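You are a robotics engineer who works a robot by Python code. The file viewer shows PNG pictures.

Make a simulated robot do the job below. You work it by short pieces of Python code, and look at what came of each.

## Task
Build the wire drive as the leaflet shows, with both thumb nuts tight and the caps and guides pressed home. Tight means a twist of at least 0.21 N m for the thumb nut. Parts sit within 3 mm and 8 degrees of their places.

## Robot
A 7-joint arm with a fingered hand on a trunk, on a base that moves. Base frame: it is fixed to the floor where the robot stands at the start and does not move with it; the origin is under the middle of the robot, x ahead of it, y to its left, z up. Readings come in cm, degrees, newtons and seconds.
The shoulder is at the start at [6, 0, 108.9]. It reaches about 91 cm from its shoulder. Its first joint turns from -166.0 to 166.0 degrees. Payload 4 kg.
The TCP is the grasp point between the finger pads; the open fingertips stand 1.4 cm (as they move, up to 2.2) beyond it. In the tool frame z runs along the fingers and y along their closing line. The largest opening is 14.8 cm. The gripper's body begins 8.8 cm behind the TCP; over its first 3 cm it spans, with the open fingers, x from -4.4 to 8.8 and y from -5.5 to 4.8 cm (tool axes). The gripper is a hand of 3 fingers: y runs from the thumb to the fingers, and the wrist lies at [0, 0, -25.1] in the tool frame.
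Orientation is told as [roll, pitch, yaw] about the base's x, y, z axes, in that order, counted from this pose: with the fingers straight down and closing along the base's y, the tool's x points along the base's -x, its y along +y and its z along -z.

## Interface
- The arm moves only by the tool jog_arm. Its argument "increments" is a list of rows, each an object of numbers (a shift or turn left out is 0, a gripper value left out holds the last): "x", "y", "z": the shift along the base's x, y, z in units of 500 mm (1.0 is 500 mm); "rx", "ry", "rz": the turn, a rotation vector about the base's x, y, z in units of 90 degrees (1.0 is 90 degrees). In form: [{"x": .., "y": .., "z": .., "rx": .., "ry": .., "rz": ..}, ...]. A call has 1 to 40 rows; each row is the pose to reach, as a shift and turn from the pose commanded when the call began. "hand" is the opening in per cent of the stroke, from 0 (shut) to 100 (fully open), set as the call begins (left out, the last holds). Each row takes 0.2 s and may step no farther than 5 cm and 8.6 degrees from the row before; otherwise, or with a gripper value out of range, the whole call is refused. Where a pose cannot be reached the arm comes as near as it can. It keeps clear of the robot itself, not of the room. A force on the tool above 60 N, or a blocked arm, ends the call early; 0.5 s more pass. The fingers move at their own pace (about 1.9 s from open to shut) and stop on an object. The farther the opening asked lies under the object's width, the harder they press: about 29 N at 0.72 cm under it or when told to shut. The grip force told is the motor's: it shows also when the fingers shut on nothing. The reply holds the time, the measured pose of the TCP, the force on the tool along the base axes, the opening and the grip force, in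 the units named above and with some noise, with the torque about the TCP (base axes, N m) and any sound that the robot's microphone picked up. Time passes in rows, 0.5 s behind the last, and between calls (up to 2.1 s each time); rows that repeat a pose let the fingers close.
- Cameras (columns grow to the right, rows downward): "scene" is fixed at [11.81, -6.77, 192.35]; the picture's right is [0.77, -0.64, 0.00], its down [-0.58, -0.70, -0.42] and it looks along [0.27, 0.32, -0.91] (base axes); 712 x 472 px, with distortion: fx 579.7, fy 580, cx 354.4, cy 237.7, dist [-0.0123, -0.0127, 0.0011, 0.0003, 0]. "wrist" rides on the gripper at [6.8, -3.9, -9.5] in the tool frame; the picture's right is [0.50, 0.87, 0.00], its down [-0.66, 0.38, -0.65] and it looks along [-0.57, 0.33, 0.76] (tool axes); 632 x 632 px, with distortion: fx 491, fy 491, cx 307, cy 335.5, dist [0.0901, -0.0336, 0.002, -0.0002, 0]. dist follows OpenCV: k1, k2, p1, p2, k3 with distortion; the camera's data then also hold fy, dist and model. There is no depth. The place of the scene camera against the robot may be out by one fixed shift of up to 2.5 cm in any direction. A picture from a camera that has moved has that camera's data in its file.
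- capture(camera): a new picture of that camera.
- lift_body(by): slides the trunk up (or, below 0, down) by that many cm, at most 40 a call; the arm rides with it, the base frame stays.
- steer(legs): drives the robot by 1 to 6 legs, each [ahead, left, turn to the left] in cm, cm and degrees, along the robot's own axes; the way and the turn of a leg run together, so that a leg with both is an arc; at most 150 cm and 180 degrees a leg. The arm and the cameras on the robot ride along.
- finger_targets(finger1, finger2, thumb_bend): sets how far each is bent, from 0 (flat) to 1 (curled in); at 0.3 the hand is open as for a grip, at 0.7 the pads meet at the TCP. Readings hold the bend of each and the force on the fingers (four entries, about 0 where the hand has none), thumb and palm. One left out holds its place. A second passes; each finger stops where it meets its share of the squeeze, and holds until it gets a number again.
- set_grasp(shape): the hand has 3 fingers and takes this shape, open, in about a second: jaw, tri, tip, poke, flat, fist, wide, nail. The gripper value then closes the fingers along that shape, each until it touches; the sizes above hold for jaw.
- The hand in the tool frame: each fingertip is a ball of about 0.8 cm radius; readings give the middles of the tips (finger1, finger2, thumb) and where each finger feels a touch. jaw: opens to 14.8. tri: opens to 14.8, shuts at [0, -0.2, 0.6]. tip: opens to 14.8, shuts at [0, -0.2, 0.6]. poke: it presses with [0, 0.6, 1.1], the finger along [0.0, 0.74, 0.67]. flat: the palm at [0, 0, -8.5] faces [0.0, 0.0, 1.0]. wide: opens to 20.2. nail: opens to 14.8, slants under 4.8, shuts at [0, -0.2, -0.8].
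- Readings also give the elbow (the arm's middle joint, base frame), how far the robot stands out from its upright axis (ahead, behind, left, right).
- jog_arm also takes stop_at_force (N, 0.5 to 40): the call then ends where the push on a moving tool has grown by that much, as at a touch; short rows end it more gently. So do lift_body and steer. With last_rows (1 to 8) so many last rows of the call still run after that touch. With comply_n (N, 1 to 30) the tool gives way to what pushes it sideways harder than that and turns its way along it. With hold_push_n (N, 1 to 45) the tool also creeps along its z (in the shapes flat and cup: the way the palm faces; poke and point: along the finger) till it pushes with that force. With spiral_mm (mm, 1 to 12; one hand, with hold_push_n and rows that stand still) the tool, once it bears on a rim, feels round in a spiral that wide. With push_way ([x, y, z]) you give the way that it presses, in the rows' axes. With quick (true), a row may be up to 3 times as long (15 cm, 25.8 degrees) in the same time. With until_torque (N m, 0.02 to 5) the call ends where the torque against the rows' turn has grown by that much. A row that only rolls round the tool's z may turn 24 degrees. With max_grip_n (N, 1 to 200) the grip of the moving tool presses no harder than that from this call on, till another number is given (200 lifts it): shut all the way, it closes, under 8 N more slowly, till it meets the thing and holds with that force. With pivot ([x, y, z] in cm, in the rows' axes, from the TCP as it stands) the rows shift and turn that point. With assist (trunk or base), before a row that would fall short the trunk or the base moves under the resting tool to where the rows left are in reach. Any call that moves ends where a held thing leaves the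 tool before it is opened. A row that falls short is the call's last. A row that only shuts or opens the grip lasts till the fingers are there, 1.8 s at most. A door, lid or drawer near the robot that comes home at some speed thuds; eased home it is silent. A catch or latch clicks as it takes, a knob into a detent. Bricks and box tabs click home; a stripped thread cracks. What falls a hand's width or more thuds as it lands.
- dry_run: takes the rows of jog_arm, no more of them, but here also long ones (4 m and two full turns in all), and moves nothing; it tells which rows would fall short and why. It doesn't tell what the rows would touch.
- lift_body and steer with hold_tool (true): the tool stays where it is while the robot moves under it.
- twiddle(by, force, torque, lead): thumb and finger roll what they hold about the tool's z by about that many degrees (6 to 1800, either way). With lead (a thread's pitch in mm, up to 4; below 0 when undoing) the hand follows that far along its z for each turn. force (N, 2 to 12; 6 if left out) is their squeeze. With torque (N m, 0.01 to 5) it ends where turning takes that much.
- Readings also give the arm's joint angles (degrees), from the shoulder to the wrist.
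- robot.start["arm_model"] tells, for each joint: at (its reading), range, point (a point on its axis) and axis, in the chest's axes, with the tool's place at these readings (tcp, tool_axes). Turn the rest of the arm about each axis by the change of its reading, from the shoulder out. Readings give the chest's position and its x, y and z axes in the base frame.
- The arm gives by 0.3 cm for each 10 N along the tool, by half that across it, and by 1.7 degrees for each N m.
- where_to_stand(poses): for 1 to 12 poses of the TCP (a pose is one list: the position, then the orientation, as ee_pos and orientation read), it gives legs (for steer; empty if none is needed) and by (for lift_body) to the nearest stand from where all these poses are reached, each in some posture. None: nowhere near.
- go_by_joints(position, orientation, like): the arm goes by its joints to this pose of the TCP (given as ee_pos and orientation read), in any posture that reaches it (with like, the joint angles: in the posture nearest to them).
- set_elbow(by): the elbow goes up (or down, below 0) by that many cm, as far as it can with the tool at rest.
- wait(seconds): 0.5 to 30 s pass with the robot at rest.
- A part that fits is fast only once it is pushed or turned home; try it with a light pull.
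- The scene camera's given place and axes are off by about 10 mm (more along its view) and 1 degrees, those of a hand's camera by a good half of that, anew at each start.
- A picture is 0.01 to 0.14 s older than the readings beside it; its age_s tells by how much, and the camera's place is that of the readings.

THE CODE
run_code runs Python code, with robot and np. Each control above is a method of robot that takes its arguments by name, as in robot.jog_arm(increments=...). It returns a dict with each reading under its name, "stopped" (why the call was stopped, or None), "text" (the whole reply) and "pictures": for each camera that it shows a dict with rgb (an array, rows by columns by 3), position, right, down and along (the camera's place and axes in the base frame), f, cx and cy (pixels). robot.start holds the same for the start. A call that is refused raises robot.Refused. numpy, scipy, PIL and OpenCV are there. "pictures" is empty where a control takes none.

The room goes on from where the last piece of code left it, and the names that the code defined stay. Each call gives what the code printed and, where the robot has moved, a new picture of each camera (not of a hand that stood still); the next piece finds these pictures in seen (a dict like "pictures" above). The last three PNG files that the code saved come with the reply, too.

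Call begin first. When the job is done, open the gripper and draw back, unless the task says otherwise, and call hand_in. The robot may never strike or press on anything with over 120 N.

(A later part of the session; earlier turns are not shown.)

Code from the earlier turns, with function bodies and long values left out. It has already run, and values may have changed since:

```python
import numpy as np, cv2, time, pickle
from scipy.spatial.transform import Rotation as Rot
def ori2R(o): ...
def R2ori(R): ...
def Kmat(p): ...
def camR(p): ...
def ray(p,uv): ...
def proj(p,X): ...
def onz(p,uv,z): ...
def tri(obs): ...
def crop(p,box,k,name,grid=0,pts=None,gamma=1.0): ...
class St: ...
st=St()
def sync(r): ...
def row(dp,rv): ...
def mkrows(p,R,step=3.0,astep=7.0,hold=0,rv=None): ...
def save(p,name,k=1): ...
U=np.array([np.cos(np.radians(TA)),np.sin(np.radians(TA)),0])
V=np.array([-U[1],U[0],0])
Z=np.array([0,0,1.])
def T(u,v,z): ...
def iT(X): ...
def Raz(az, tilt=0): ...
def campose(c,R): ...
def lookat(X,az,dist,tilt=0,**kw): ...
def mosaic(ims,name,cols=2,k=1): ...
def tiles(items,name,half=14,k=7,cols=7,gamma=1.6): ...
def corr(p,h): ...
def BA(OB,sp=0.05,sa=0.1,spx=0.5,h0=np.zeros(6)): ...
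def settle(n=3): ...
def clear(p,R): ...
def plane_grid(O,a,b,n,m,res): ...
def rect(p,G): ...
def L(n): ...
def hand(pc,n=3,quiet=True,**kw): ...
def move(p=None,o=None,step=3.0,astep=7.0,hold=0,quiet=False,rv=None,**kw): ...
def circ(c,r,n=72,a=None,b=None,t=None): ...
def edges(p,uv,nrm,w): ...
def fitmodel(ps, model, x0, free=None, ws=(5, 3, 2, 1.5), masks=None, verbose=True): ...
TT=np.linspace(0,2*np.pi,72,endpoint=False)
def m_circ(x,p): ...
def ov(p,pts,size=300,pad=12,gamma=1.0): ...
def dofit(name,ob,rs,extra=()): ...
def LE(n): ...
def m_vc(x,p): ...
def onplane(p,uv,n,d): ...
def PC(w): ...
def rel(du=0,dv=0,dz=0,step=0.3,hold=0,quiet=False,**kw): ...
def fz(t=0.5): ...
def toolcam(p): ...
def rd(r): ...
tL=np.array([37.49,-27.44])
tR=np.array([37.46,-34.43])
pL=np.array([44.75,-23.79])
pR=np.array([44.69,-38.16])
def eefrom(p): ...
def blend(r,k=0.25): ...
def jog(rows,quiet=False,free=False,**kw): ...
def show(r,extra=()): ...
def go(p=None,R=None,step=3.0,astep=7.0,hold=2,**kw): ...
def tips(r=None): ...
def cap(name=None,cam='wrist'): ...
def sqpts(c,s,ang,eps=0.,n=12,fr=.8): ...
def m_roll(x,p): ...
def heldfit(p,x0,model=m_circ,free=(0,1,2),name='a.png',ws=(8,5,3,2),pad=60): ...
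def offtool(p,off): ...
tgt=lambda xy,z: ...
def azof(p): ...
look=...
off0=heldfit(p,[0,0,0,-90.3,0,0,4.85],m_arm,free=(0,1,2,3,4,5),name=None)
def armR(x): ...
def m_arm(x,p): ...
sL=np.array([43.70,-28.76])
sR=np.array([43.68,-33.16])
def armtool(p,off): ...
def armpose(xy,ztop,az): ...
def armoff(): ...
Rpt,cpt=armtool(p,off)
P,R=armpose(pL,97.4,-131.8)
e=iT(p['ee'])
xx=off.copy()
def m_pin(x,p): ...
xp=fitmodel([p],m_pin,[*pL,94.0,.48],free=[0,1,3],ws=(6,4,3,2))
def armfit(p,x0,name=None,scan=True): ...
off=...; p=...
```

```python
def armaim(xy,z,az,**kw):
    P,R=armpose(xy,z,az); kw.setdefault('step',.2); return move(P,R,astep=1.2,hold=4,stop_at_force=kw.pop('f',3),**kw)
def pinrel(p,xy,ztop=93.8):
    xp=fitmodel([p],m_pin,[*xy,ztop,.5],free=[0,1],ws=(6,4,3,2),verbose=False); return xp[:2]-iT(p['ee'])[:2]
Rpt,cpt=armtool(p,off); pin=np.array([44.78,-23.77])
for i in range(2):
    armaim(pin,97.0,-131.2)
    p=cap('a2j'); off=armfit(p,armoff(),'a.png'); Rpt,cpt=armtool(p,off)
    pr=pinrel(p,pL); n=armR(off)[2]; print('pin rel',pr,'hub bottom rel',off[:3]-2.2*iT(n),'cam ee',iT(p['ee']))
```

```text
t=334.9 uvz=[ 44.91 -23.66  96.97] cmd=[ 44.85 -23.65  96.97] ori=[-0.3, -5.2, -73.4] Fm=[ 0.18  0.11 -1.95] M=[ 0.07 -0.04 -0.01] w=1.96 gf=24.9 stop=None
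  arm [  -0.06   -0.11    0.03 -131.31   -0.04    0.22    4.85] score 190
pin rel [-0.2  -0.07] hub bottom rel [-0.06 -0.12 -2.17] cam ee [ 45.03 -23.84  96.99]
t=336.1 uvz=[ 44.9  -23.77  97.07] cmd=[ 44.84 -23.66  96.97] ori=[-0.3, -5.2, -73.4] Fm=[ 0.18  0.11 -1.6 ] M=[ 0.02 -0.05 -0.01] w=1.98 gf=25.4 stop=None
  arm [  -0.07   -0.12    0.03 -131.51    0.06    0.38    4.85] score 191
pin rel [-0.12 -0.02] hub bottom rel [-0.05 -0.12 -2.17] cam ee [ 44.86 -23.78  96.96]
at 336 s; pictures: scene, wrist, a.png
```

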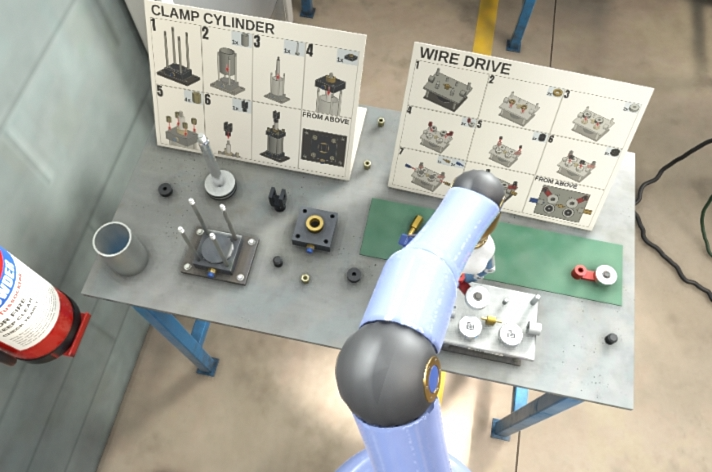

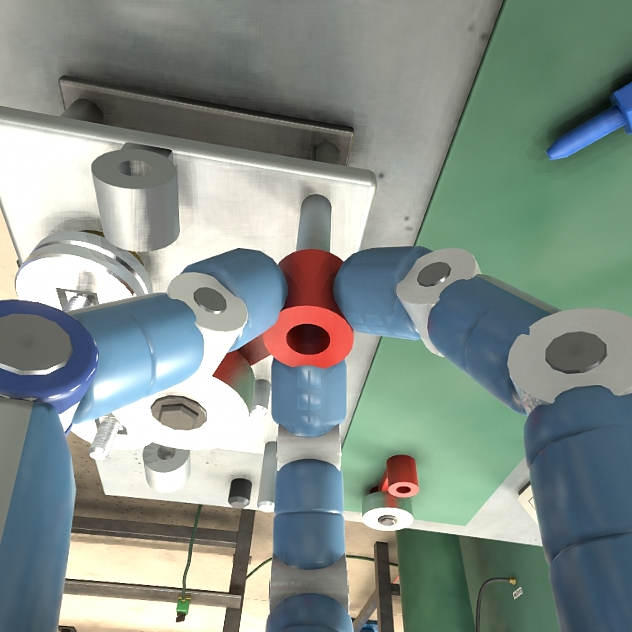

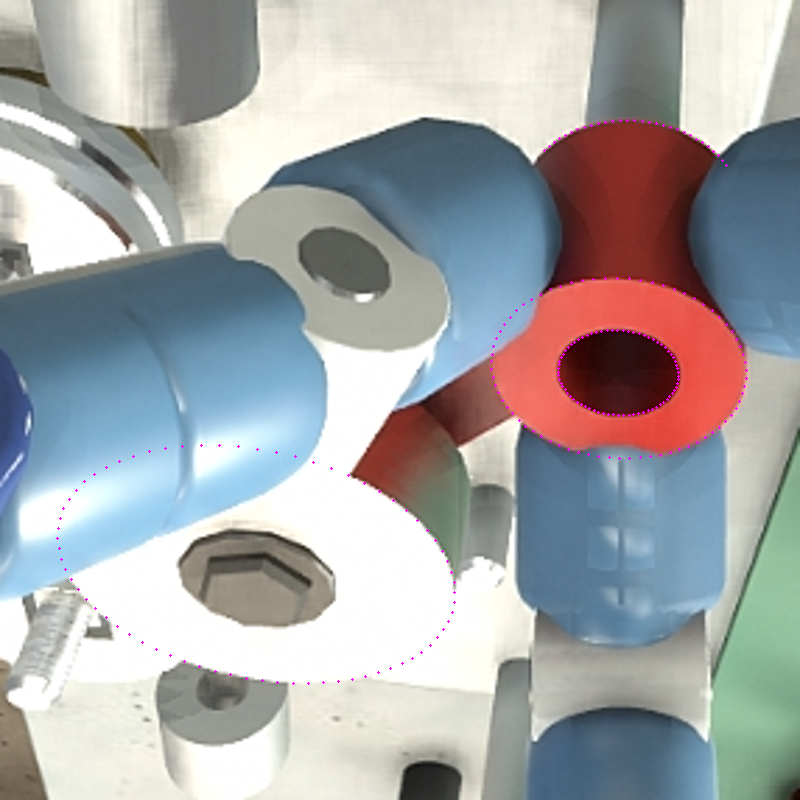

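```python
rel(du=-.09,dv=.07,hold=1,quiet=True)
r=rel(dz=-2.0,step=.08,stop_at_force=4,hold=2); tips()
p=cap('a2k'); off=armfit(p,armoff(),'a.png'); print('pin rel',pinrel(p,pL,92.5),'hub bottom rel',off[:3]-2.2*iT(armR(off)[2]))
```

```text
t=342.2 uvz=[ 44.81 -23.6   95.  ] cmd=[ 44.75 -23.59  94.97] ori=[-0.3, -5.2, -73.4] Fm=[-0.11 -0.57 -1.79] M=[ 0.05 -0.07  0.04] w=1.98 gf=24.7 stop=None
   tips [[1.29, 0.82, 0.51], [-1.3, 0.73, 0.52], [-0.01, -1.47, 0.41]] ff [22.0, 26.0, 0.0, 0.0, 19.8, 0.1] touch [[0.85, 0.64, 0.54], [-0.9, 0.65, 0.5], [-0.06, -1.1, 0.46]]
  arm [  -0.06   -0.08    0.02 -131.07   -0.62    0.78    4.85] score 194
pin rel [-0.05 -0.18] hub bottom rel [-0.05 -0.12 -2.18]
at 342 s; pictures: scene, wrist, a.png
```

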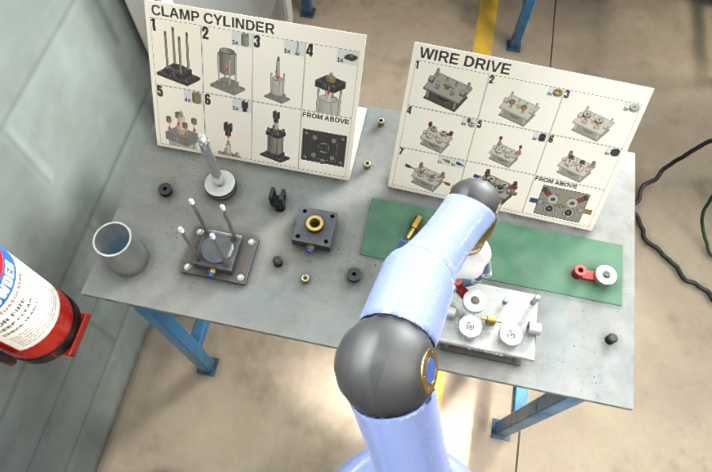

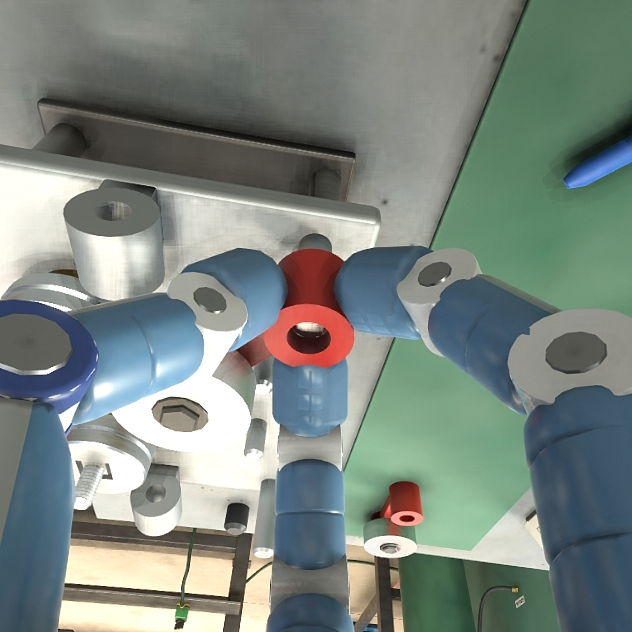

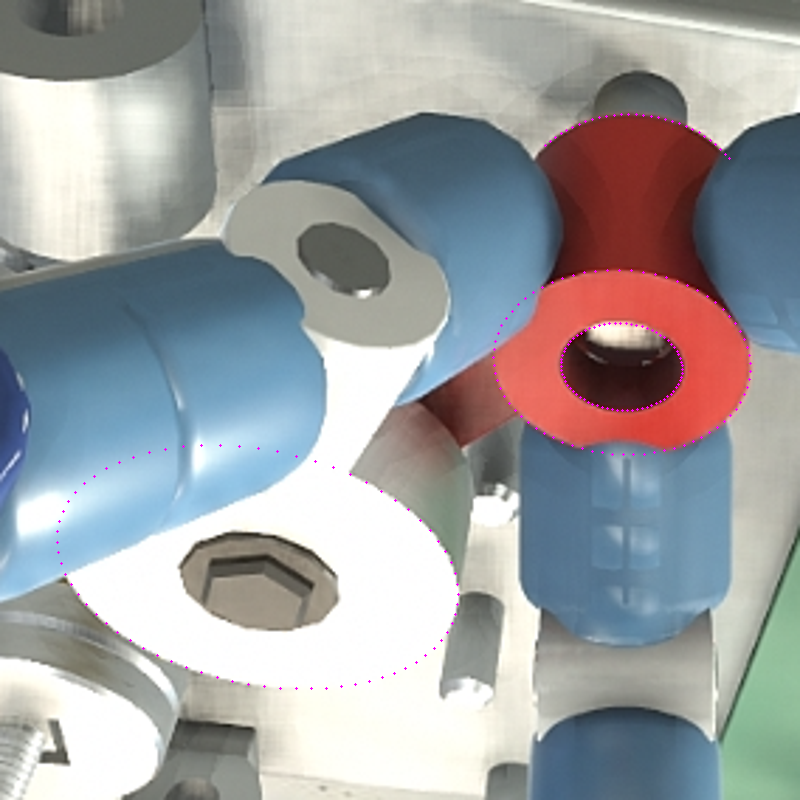

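```python
r=rel(dv=-.03,dz=-1.95,step=.08,stop_at_force=4,hold=2); tips(); print(fz())
p=cap('a2l'); off=armfit(p,armoff(),'a.png'); print(iT(p['ee']))
```

```text
t=347.7 uvz=[ 44.91 -23.82  93.36] cmd=[ 44.75 -23.62  93.36] ori=[-0.4, -5.1, -73.4] F=[ 0.03 -0.92 -0.4 ] M=[ 0.06 -0.05 -0.02] w=1.89 gf=25.3 stop=stopped in row 25: the force on the tool changed by as much as was asked
   tips [[1.29, 0.82, 0.51], [-1.28, 0.77, 0.39], [0.04, -1.58, 0.5]] ff [22.3, 25.8, 0.1, 0.1, 21.1, 0.0] touch [[0.85, 0.46, 0.6], [-0.94, 0.61, 0.37], [0.06, -1.11, 0.51]]
[-0.43 -1.18 -0.7 ]
  arm [  -0.09   -0.03    0.   -129.6    -0.8     2.04    4.85] score 156
[ 44.74 -23.68  93.32]
at 348 s; pictures: scene, wrist, a.png
```

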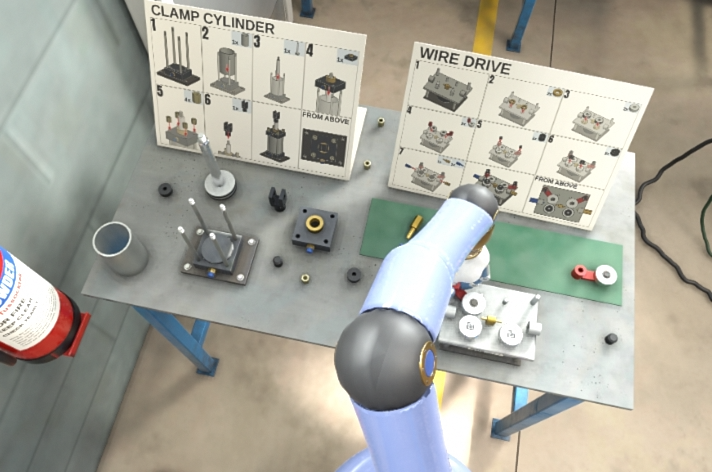

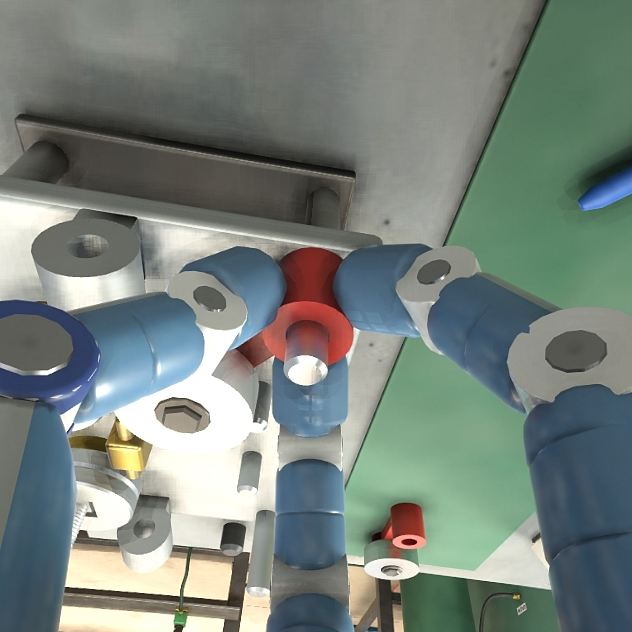

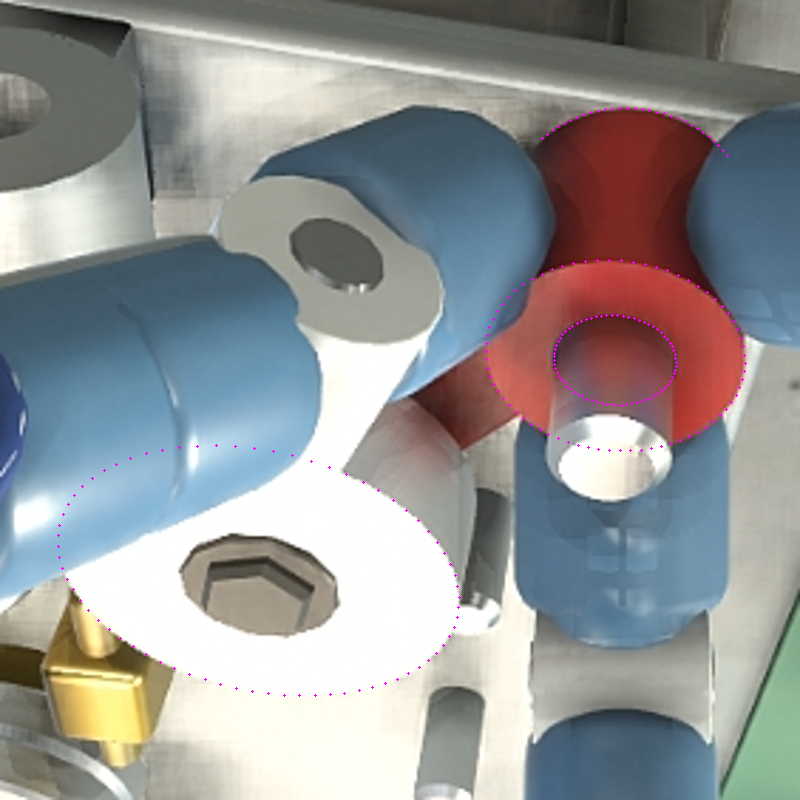

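```python
r=hand(PC(3.2),n=4,quiet=False)
rel(dz=7,step=.8,quiet=True,hold=2)
p=cap('a2done'); save(p,'b.png',1.5)
go(T(54.7,-47.68,100),Raz(-30),quiet=True,hold=0)
go(T(54.7,-47.68,90),Raz(-29.3),step=1.5)
p=cap('a1a'); off=armfit(p,[0,0,-2.55,-89.3,0,0,4.85],'a.png'); print(iT(p['ee']))
```

```text
t=350.0 uvz=[ 44.84 -23.83  93.32] cmd=[ 44.75 -23.62  93.36] ori=[-0.4, -5.2, -73.4] Fm=[-0.03 -0.37  0.13] M=[0.05 0.03 0.  ] w=3.38 gf=0.0 stop=None
t=356.6 uvz=[ 54.82 -47.76  89.93] cmd=[ 54.73 -47.7   89.98] ori=[0.2, -0.1, -20.9] Fm=[-0.16 -0.2  -0.24] M=[-0.03  0.02 -0.04] w=3.38 gf=0.0 stop=None
  arm [ -0.05   0.07  -2.51 -89.39   0.     0.14   4.85] score 205
[ 54.73 -47.57  89.9 ]
at 357 s; pictures: scene, wrist, b.png, a.png
```

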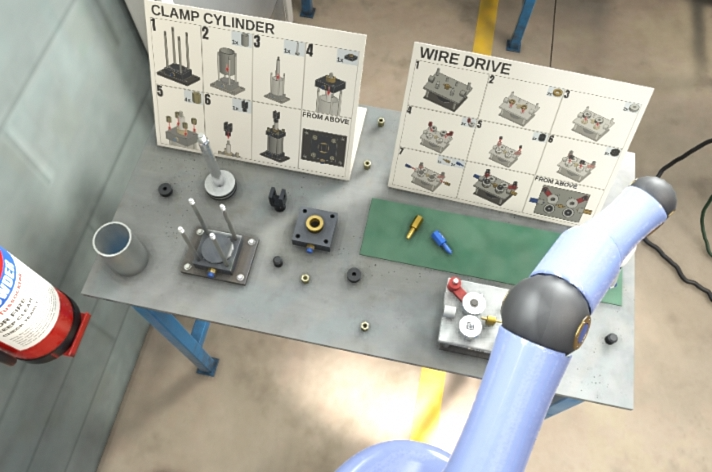

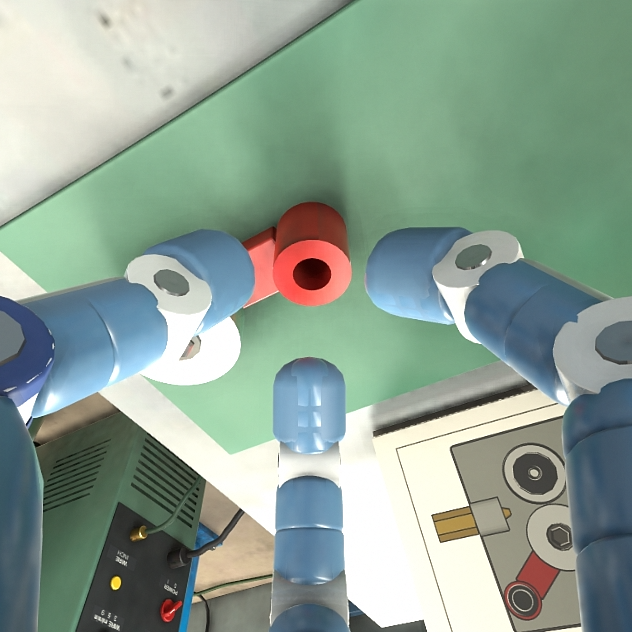

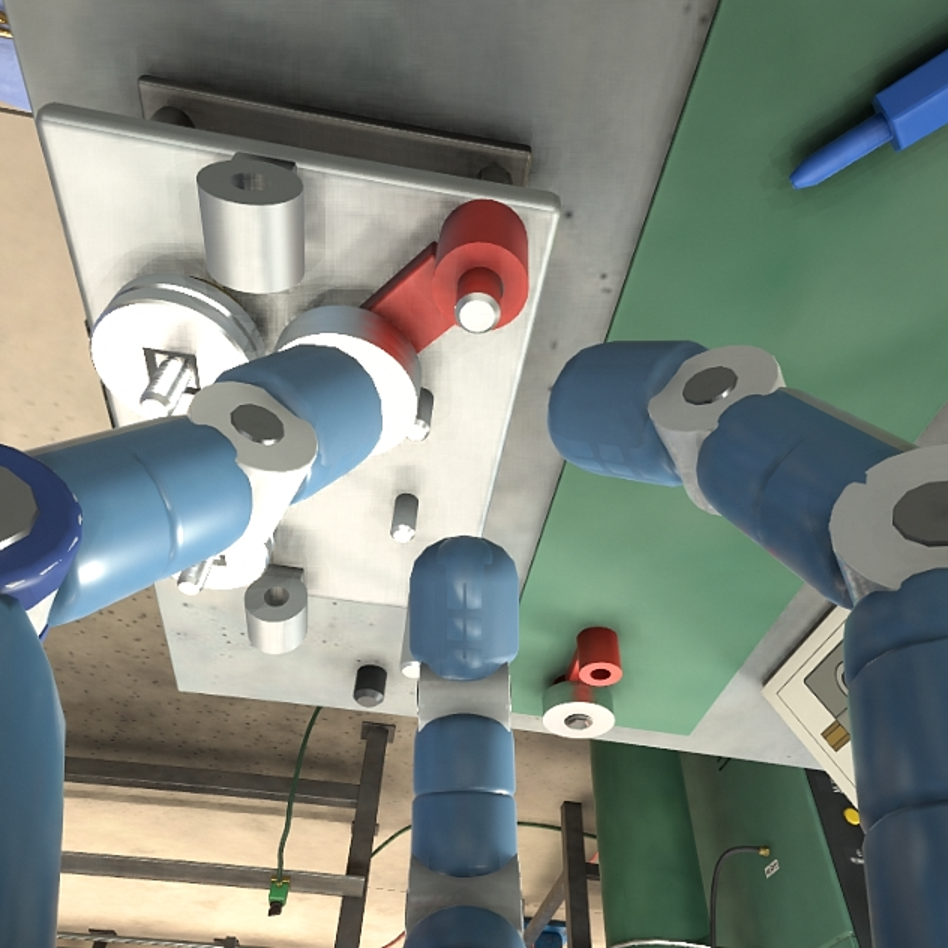

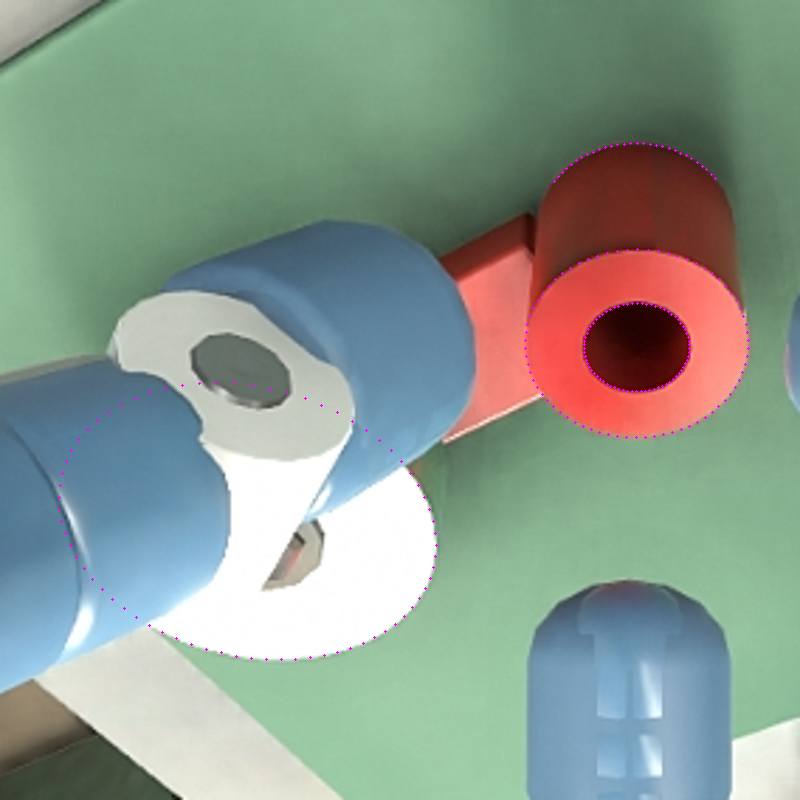

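```python
r=move(T(54.70,-47.64,87.42),step=.3,hold=2,stop_at_force=2.5); tips()
r=hand(0,n=8,max_grip_n=25,quiet=False); tips()
r=rel(dz=1.2,step=.2,hold=3); tips()
p=cap('a1f'); off=armfit(p,[0,0,0,-89.3,3,0,4.85]); Rpt,cpt=armtool(p,off)
rel(dz=11.5,step=.8,quiet=True)
P,R=armpose([49,-42],100,-160); go(P,R,step=1,astep=3,hold=2)
p=cap('a1g'); off=armfit(p,armoff()); Rpt,cpt=armtool(p,off)
P,R=armpose(pR,100,130.6); go(P,R,step=1,astep=3,hold=4)
p=cap('a1h'); off=armfit(p,armoff(),'a.png'); Rpt,cpt=armtool(p,off); tips()
```

```text
t=359.0 uvz=[ 54.61 -47.66  87.41] cmd=[ 54.7  -47.64  87.42] ori=[0.2, -0.1, -20.9] Fm=[ 0.27  0.44 -0.32] M=[ 0.01  0.   -0.03] w=3.38 gf=0.1 stop=None
   tips [[2.16, 1.17, 0.61], [-1.96, 1.15, 0.57], [0.07, -2.43, 0.49]] ff [0.1, 0.0, 0.0, 0.1, 0.1, 0.0] touch None
t=361.6 uvz=[ 54.61 -47.65  87.36] cmd=[ 54.7  -47.64  87.42] ori=[0.2, 0.0, -20.9] Fm=[0.05 0.17 0.08] M=[-0.    0.01 -0.05] w=2.05 gf=18.0 stop=None
   tips [[1.33, 0.79, 0.48], [-1.38, 0.68, 0.52], [0.03, -1.53, 0.51]] ff [15.8, 14.2, 0.0, 0.1, 15.4, 0.1] touch [[0.99, 0.47, 0.52], [-0.92, 0.59, 0.41], [-0.03, -1.08, 0.61]]
t=363.7 uvz=[ 54.64 -47.6   88.61] cmd=[ 54.7  -47.64  88.62] ori=[0.2, 0.0, -20.9] Fm=[-0.24  0.28 -1.64] M=[0.08 0.02 0.  ] w=2.05 gf=24.6 stop=None
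   tips [[1.33, 0.66, 0.52], [-1.41, 0.83, 0.5], [0.03, -1.53, 0.51]] ff [22.0, 21.3, 0.0, 0.0, 22.7, 0.0] touch [[1.01, 0.44, 0.46], [-1.04, 0.5, 0.59], [-0.1, -1.11, 0.58]]
  arm [ -0.03  -0.11   0.12 -83.77   2.97  -1.23   4.85] score 212
t=372.8 uvz=[ 49.18 -41.94  99.89] cmd=[ 49.12 -41.99  99.88] ori=[0.0, -3.2, -97.1] Fm=[ 0.15  0.12 -1.15] M=[ 0.02 -0.05  0.01] w=2.05 gf=25.0 stop=None
  arm [  -0.13   -0.02    0.12 -161.41   -0.27   -1.02    4.85] score 212
t=378.3 uvz=[ 44.76 -38.3   99.77] cmd=[ 44.75 -38.28  99.85] ori=[1.3, -3.4, -165.1] Fm=[-0.17 -0.08 -1.75] M=[-0.05 -0.06  0.  ] w=2.05 gf=24.4 stop=None
  arm [ -0.06   0.08   0.11 131.29  -0.17  -0.58   4.85] score 204
   tips [[1.32, 0.84, 0.54], [-1.45, 0.73, 0.53], [0.01, -1.66, 0.4]] ff [19.7, 24.0, 0.0, 0.1, 24.4, 0.0] touch [[0.9, 0.44, 0.46], [-1.15, 0.42, 0.71], [-0.06, -1.03, 0.49]]
at 378 s; pictures: scene, wrist, a.png
```

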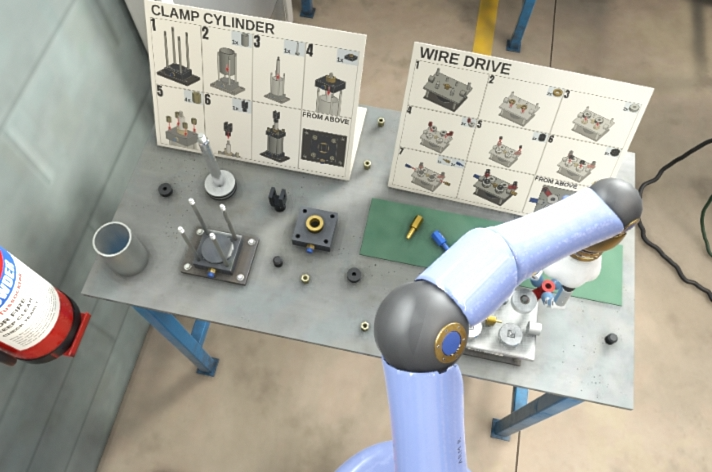

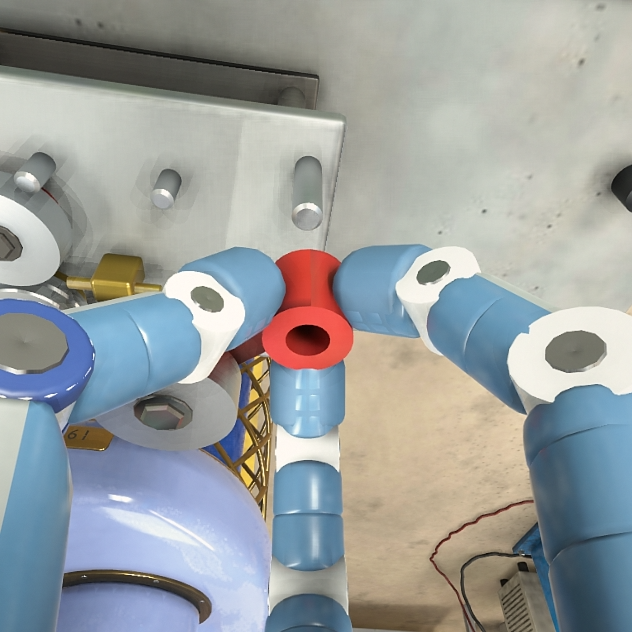

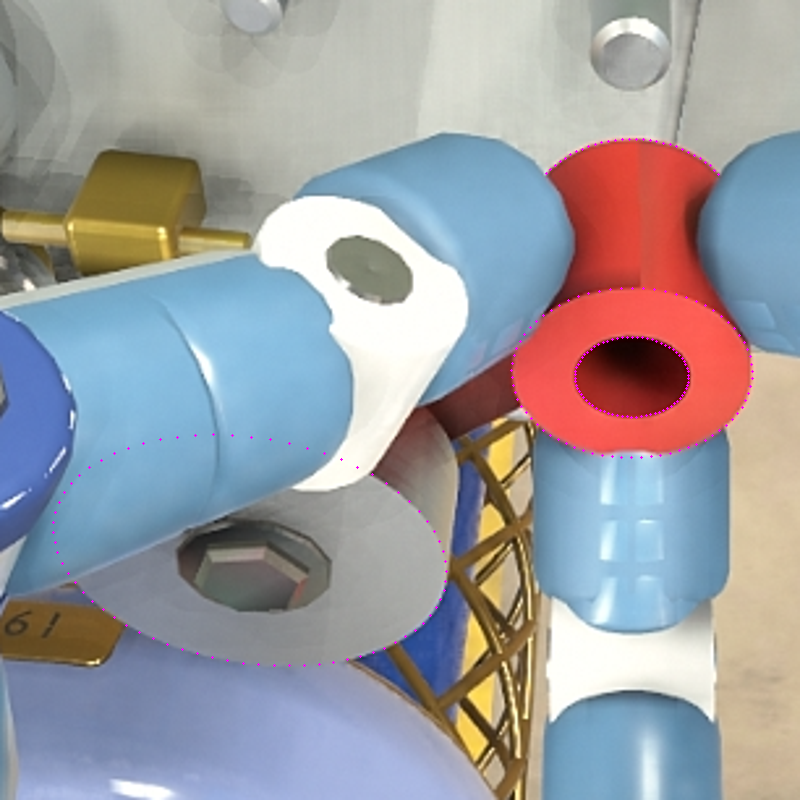

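```python
print('pin rel',pinrel(p,pR),iT(p['ee']))
for i,z in enumerate((97.6,97.0)):
    armaim(pR,z,130.6,step=.3)
    p=cap('a1j'); off=armfit(p,armoff(),'a.png'); Rpt,cpt=armtool(p,off)
    pr=pinrel(p,pR); n=armR(off)[2]; print('pin rel',pr,'hub bottom rel',off[:3]-2.2*iT(n),'cam ee',iT(p['ee']))
```

```text
pin rel [-0.04  0.16] [ 44.73 -38.34  99.84]
t=380.9 uvz=[ 44.65 -38.33  97.51] cmd=[ 44.75 -38.25  97.49] ori=[1.8, -3.5, -165.6] Fm=[ 0.43  0.07 -1.46] M=[-0.06 -0.06  0.01] w=2.08 gf=24.8 stop=None
  arm [ -0.06   0.08   0.11 130.68  -0.19  -0.18   4.85] score 204
pin rel [-0.03  0.17] hub bottom rel [-0.06  0.09 -2.09] cam ee [ 44.78 -38.31  97.53]
t=382.3 uvz=[ 44.69 -38.31  96.87] cmd=[ 44.75 -38.24  96.89] ori=[1.8, -3.5, -165.6] Fm=[ 0.19 -0.02 -1.8 ] M=[-0.07 -0.07  0.01] w=2.08 gf=25.0 stop=None
  arm [ -0.05   0.08   0.11 130.85  -0.23  -0.2    4.85] score 208
pin rel [-0.09  0.16] hub bottom rel [-0.05  0.09 -2.09] cam ee [ 44.78 -38.33  96.97]
at 382 s; pictures: scene, wrist, a.png
```

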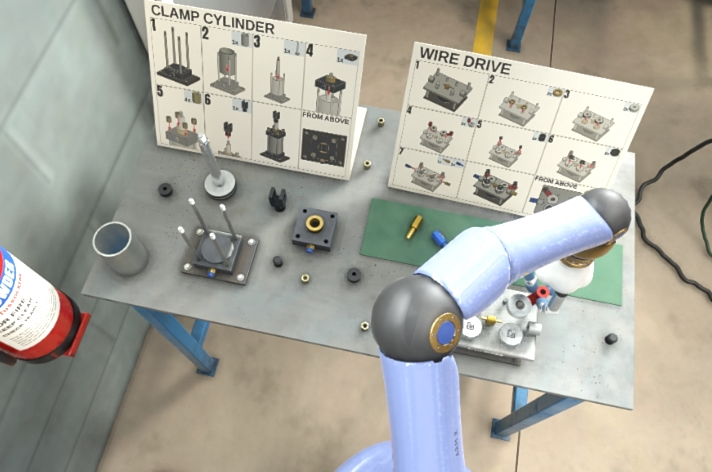

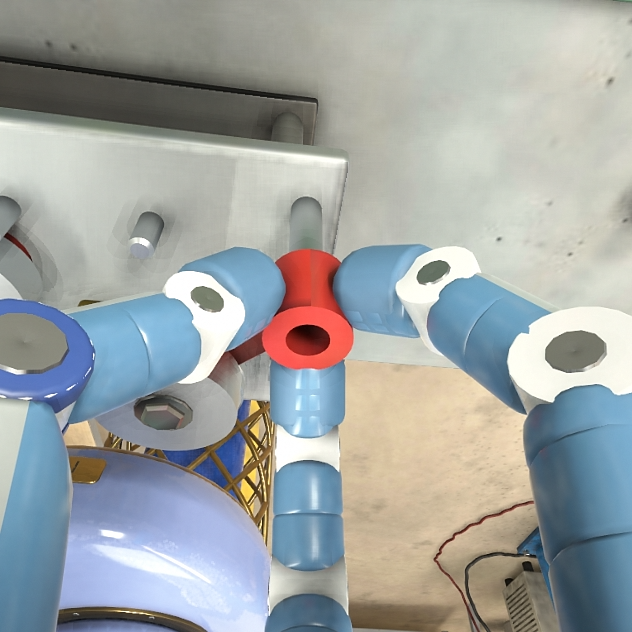

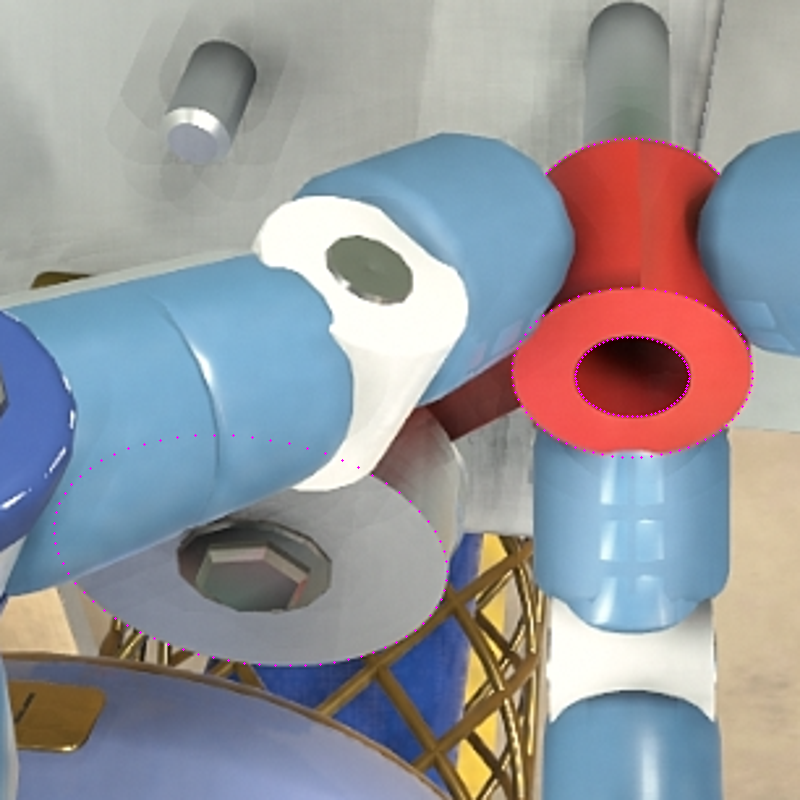

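```python
rel(du=.01,dv=.07,hold=1,quiet=True)
r=rel(dz=-2.0,step=.08,stop_at_force=4,hold=2); tips()
p=cap('a1k'); off=armfit(p,armoff(),'a.png')
if not r['stopped'] and abs(off[3]-130.6)<1.0:
    r=rel(dz=-1.95,step=.08,stop_at_force=4,hold=2); tips(); print(fz())
    p=cap('a1l'); off=armfit(p,armoff(),'b.png'); print(iT(p['ee']))
```

```text
t=388.6 uvz=[ 44.71 -38.2   94.92] cmd=[ 44.76 -38.17  94.89] ori=[1.9, -3.4, -166.1] Fm=[ 0.41 -0.2  -1.56] M=[-0.08 -0.02  0.02] w=2.01 gf=24.7 stop=None
   tips [[1.38, 0.71, 0.51], [-1.27, 0.67, 0.45], [-0.01, -1.63, 0.53]] ff [19.9, 23.2, 0.0, 0.0, 23.7, 0.1] touch [[1.0, 0.33, 0.54], [-0.87, 0.52, 0.37], [-0.11, -1.13, 0.57]]
  arm [  0.01   0.07   0.09 133.21  -0.46   1.72   4.85] score 199
at 389 s; pictures: scene, wrist, a.png
```

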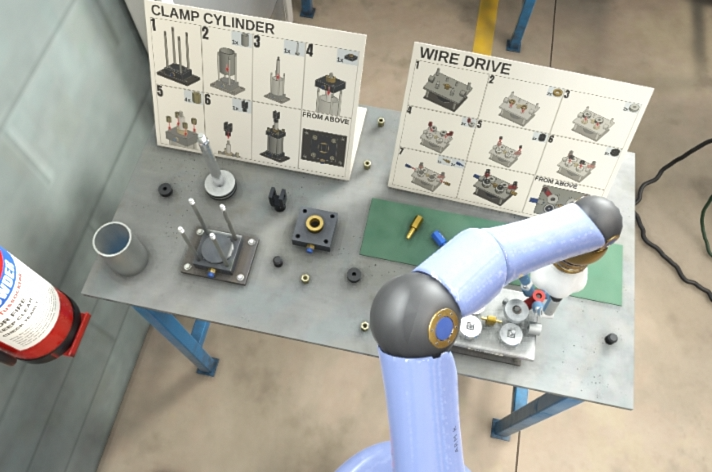

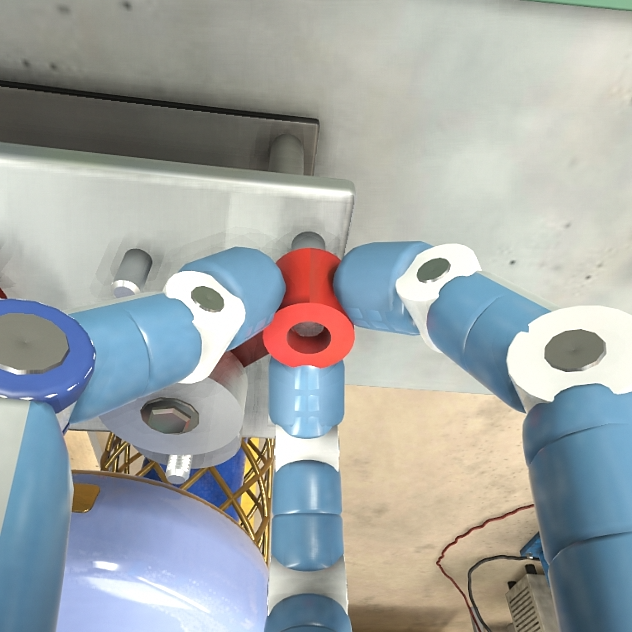

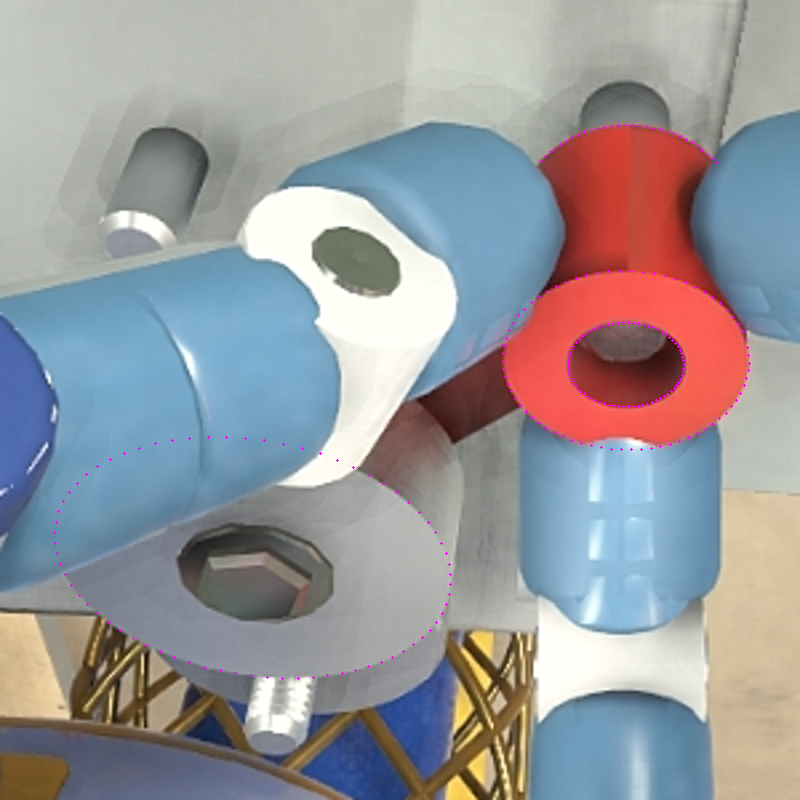

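```python
def turn(a,dp=np.zeros(3),astep=1.0,hold=3,**kw):
    return move(st.p+dp,Rot.from_rotvec([0,0,a],degrees=True).as_matrix()@st.R,astep=astep,hold=hold,**kw)
for i in range(3):
    turn(130.5-off[3],T(.04,0,0) if i==0 else np.zeros(3))
    p=cap('a1k'); off=armfit(p,off,'a.png')
    if abs(off[3]-130.5)<.7: break
if abs(off[3]-130.5)<.7:
    r=rel(dz=-1.95,step=.08,stop_at_force=4,hold=2); tips(); print(fz())
    p=cap('a1l'); off=armfit(p,off,'b.png'); print(iT(p['ee']))
```

```text
t=389.9 uvz=[ 44.72 -38.2   94.92] cmd=[ 44.8  -38.17  94.89] ori=[2.0, -3.1, -168.7] Fm=[-1.01  0.4  -1.25] M=[-0.04 -0.08  0.  ] w=1.99 gf=24.8 stop=None
  arm [  0.05   0.08   0.08 131.57  -1.65   2.47   4.85] score 206
t=391.1 uvz=[ 44.73 -38.2   94.95] cmd=[ 44.8  -38.17  94.89] ori=[2.1, -3.1, -169.5] Fm=[-0.63  0.19 -1.72] M=[-0.07 -0.05 -0.05] w=2.0 gf=24.9 stop=None
  arm [  0.03   0.08   0.08 130.03  -1.3    2.47   4.85] score 204
t=396.7 uvz=[ 44.76 -38.15  93.21] cmd=[ 44.8  -38.17  93.21] ori=[2.0, -3.1, -169.5] F=[-0.5   0.02 -0.1 ] M=[-0.05 -0.03  0.05] w=2.04 gf=25.1 stop=stopped in row 25: the force on the tool changed by as much as was asked
   tips [[1.37, 0.79, 0.6], [-1.23, 0.74, 0.51], [-0.03, -1.47, 0.41]] ff [23.0, 23.4, 0.0, 0.0, 22.9, 0.0] touch [[0.99, 0.47, 0.61], [-0.92, 0.44, 0.41], [0.06, -1.13, 0.38]]
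[-0.09  0.17 -1.1 ]
  arm [ -0.01   0.04   0.07 132.47  -0.75   1.19   4.85] score 166
[ 44.67 -38.21  93.24]
at 397 s; pictures: scene, wrist, a.png, b.png
```

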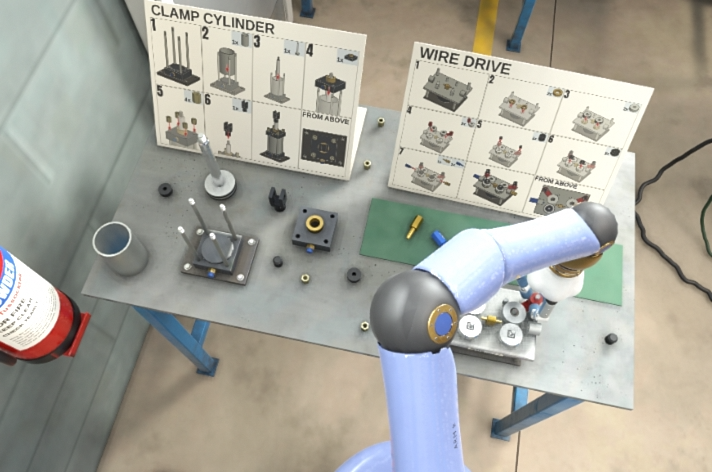

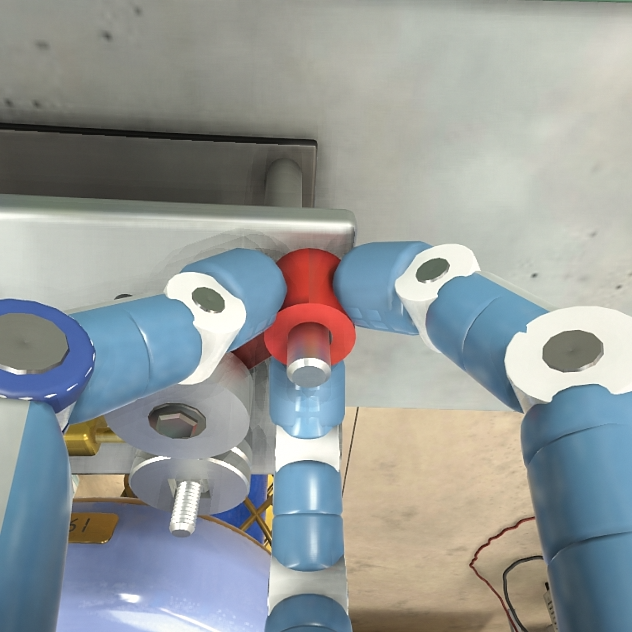

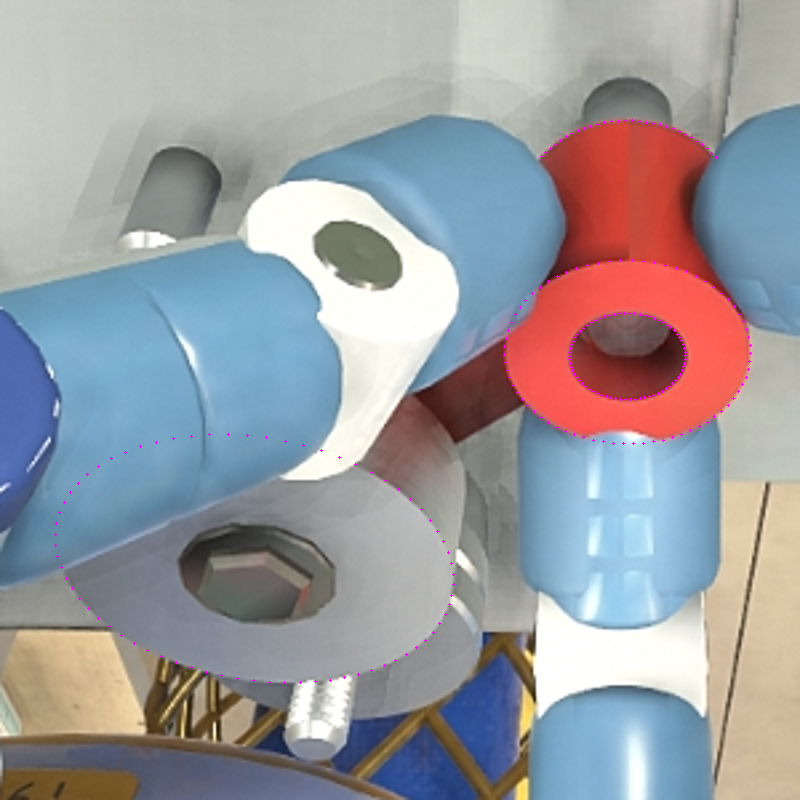

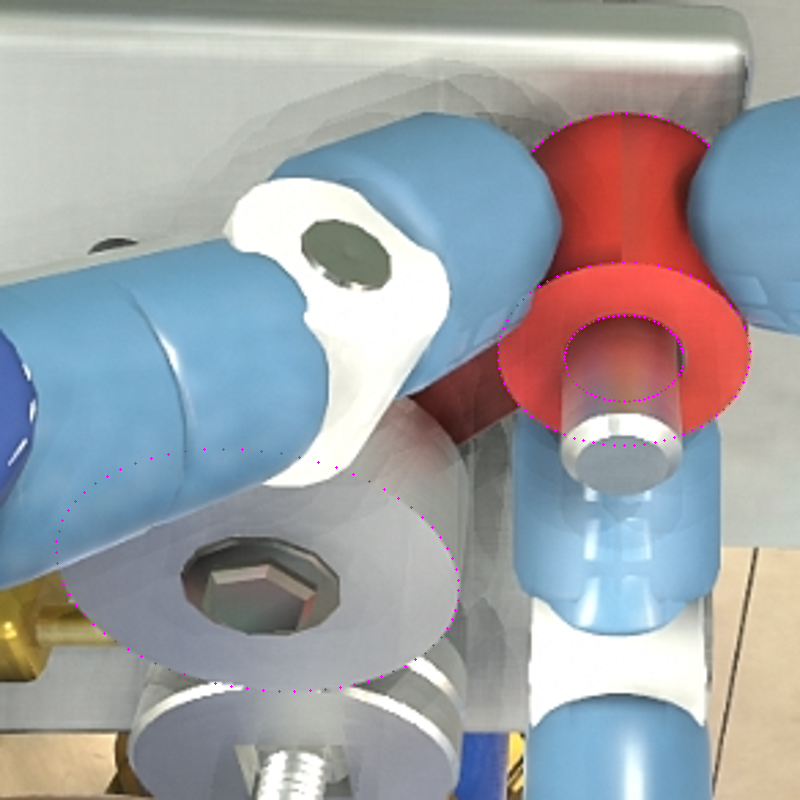

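```python
r=hand(PC(3.2),n=4,quiet=False)
rel(dz=8,step=.8,quiet=True)
go(T(42,-36,104),Raz(-80),hand=100,quiet=True,hold=0)
p=look(T(41,-31,93),0,23,-25,'top3'); 
def m_idl(x,p): return m_circ(x,p)
out=[]
for c in ([41.55,-27.43],[41.52,-34.48]): 
    x=fitmodel([p],m_circ,[*c,93.31,2.0],free=[0,1,3])
for c in (tL,tR): x=fitmodel([p],m_circ,[*c,93.31,1.93],free=[0,1,3])
crop(p,(90,150,540,480),3,None).rotate(180).save('a.png')
p1=look(T(42.4,-53.8,86),-90,20,0,'ca1'); p2=look(T(42.4,-53.8,86),0,20,0,'ca2')
mosaic([crop(p1,(227,255,387,415),4,None,grid=10,gamma=.7),crop(p2,(227,255,387,415),4,None,grid=10,gamma=.7)],'b.png')
```

```text
t=398.9 uvz=[ 44.76 -38.14  93.18] cmd=[ 44.8  -38.17  93.21] ori=[2.0, -3.3, -169.4] Fm=[-0.08 -0.01  0.41] M=[0.   0.02 0.  ] w=3.19 gf=0.0 stop=None
   fit [ 41.59 -27.45  93.31   2.  ] med res 0.04 n 72
   fit [ 41.34 -34.55  93.31   2.01] med res 0.07 n 64
   fit [ 37.37 -27.33  93.31   1.93] med res 0.1 n 72
   fit [ 37.35 -34.37  93.31   1.93] med res 0.12 n 72
at 416 s; pictures: scene, wrist, a.png, b.png
```

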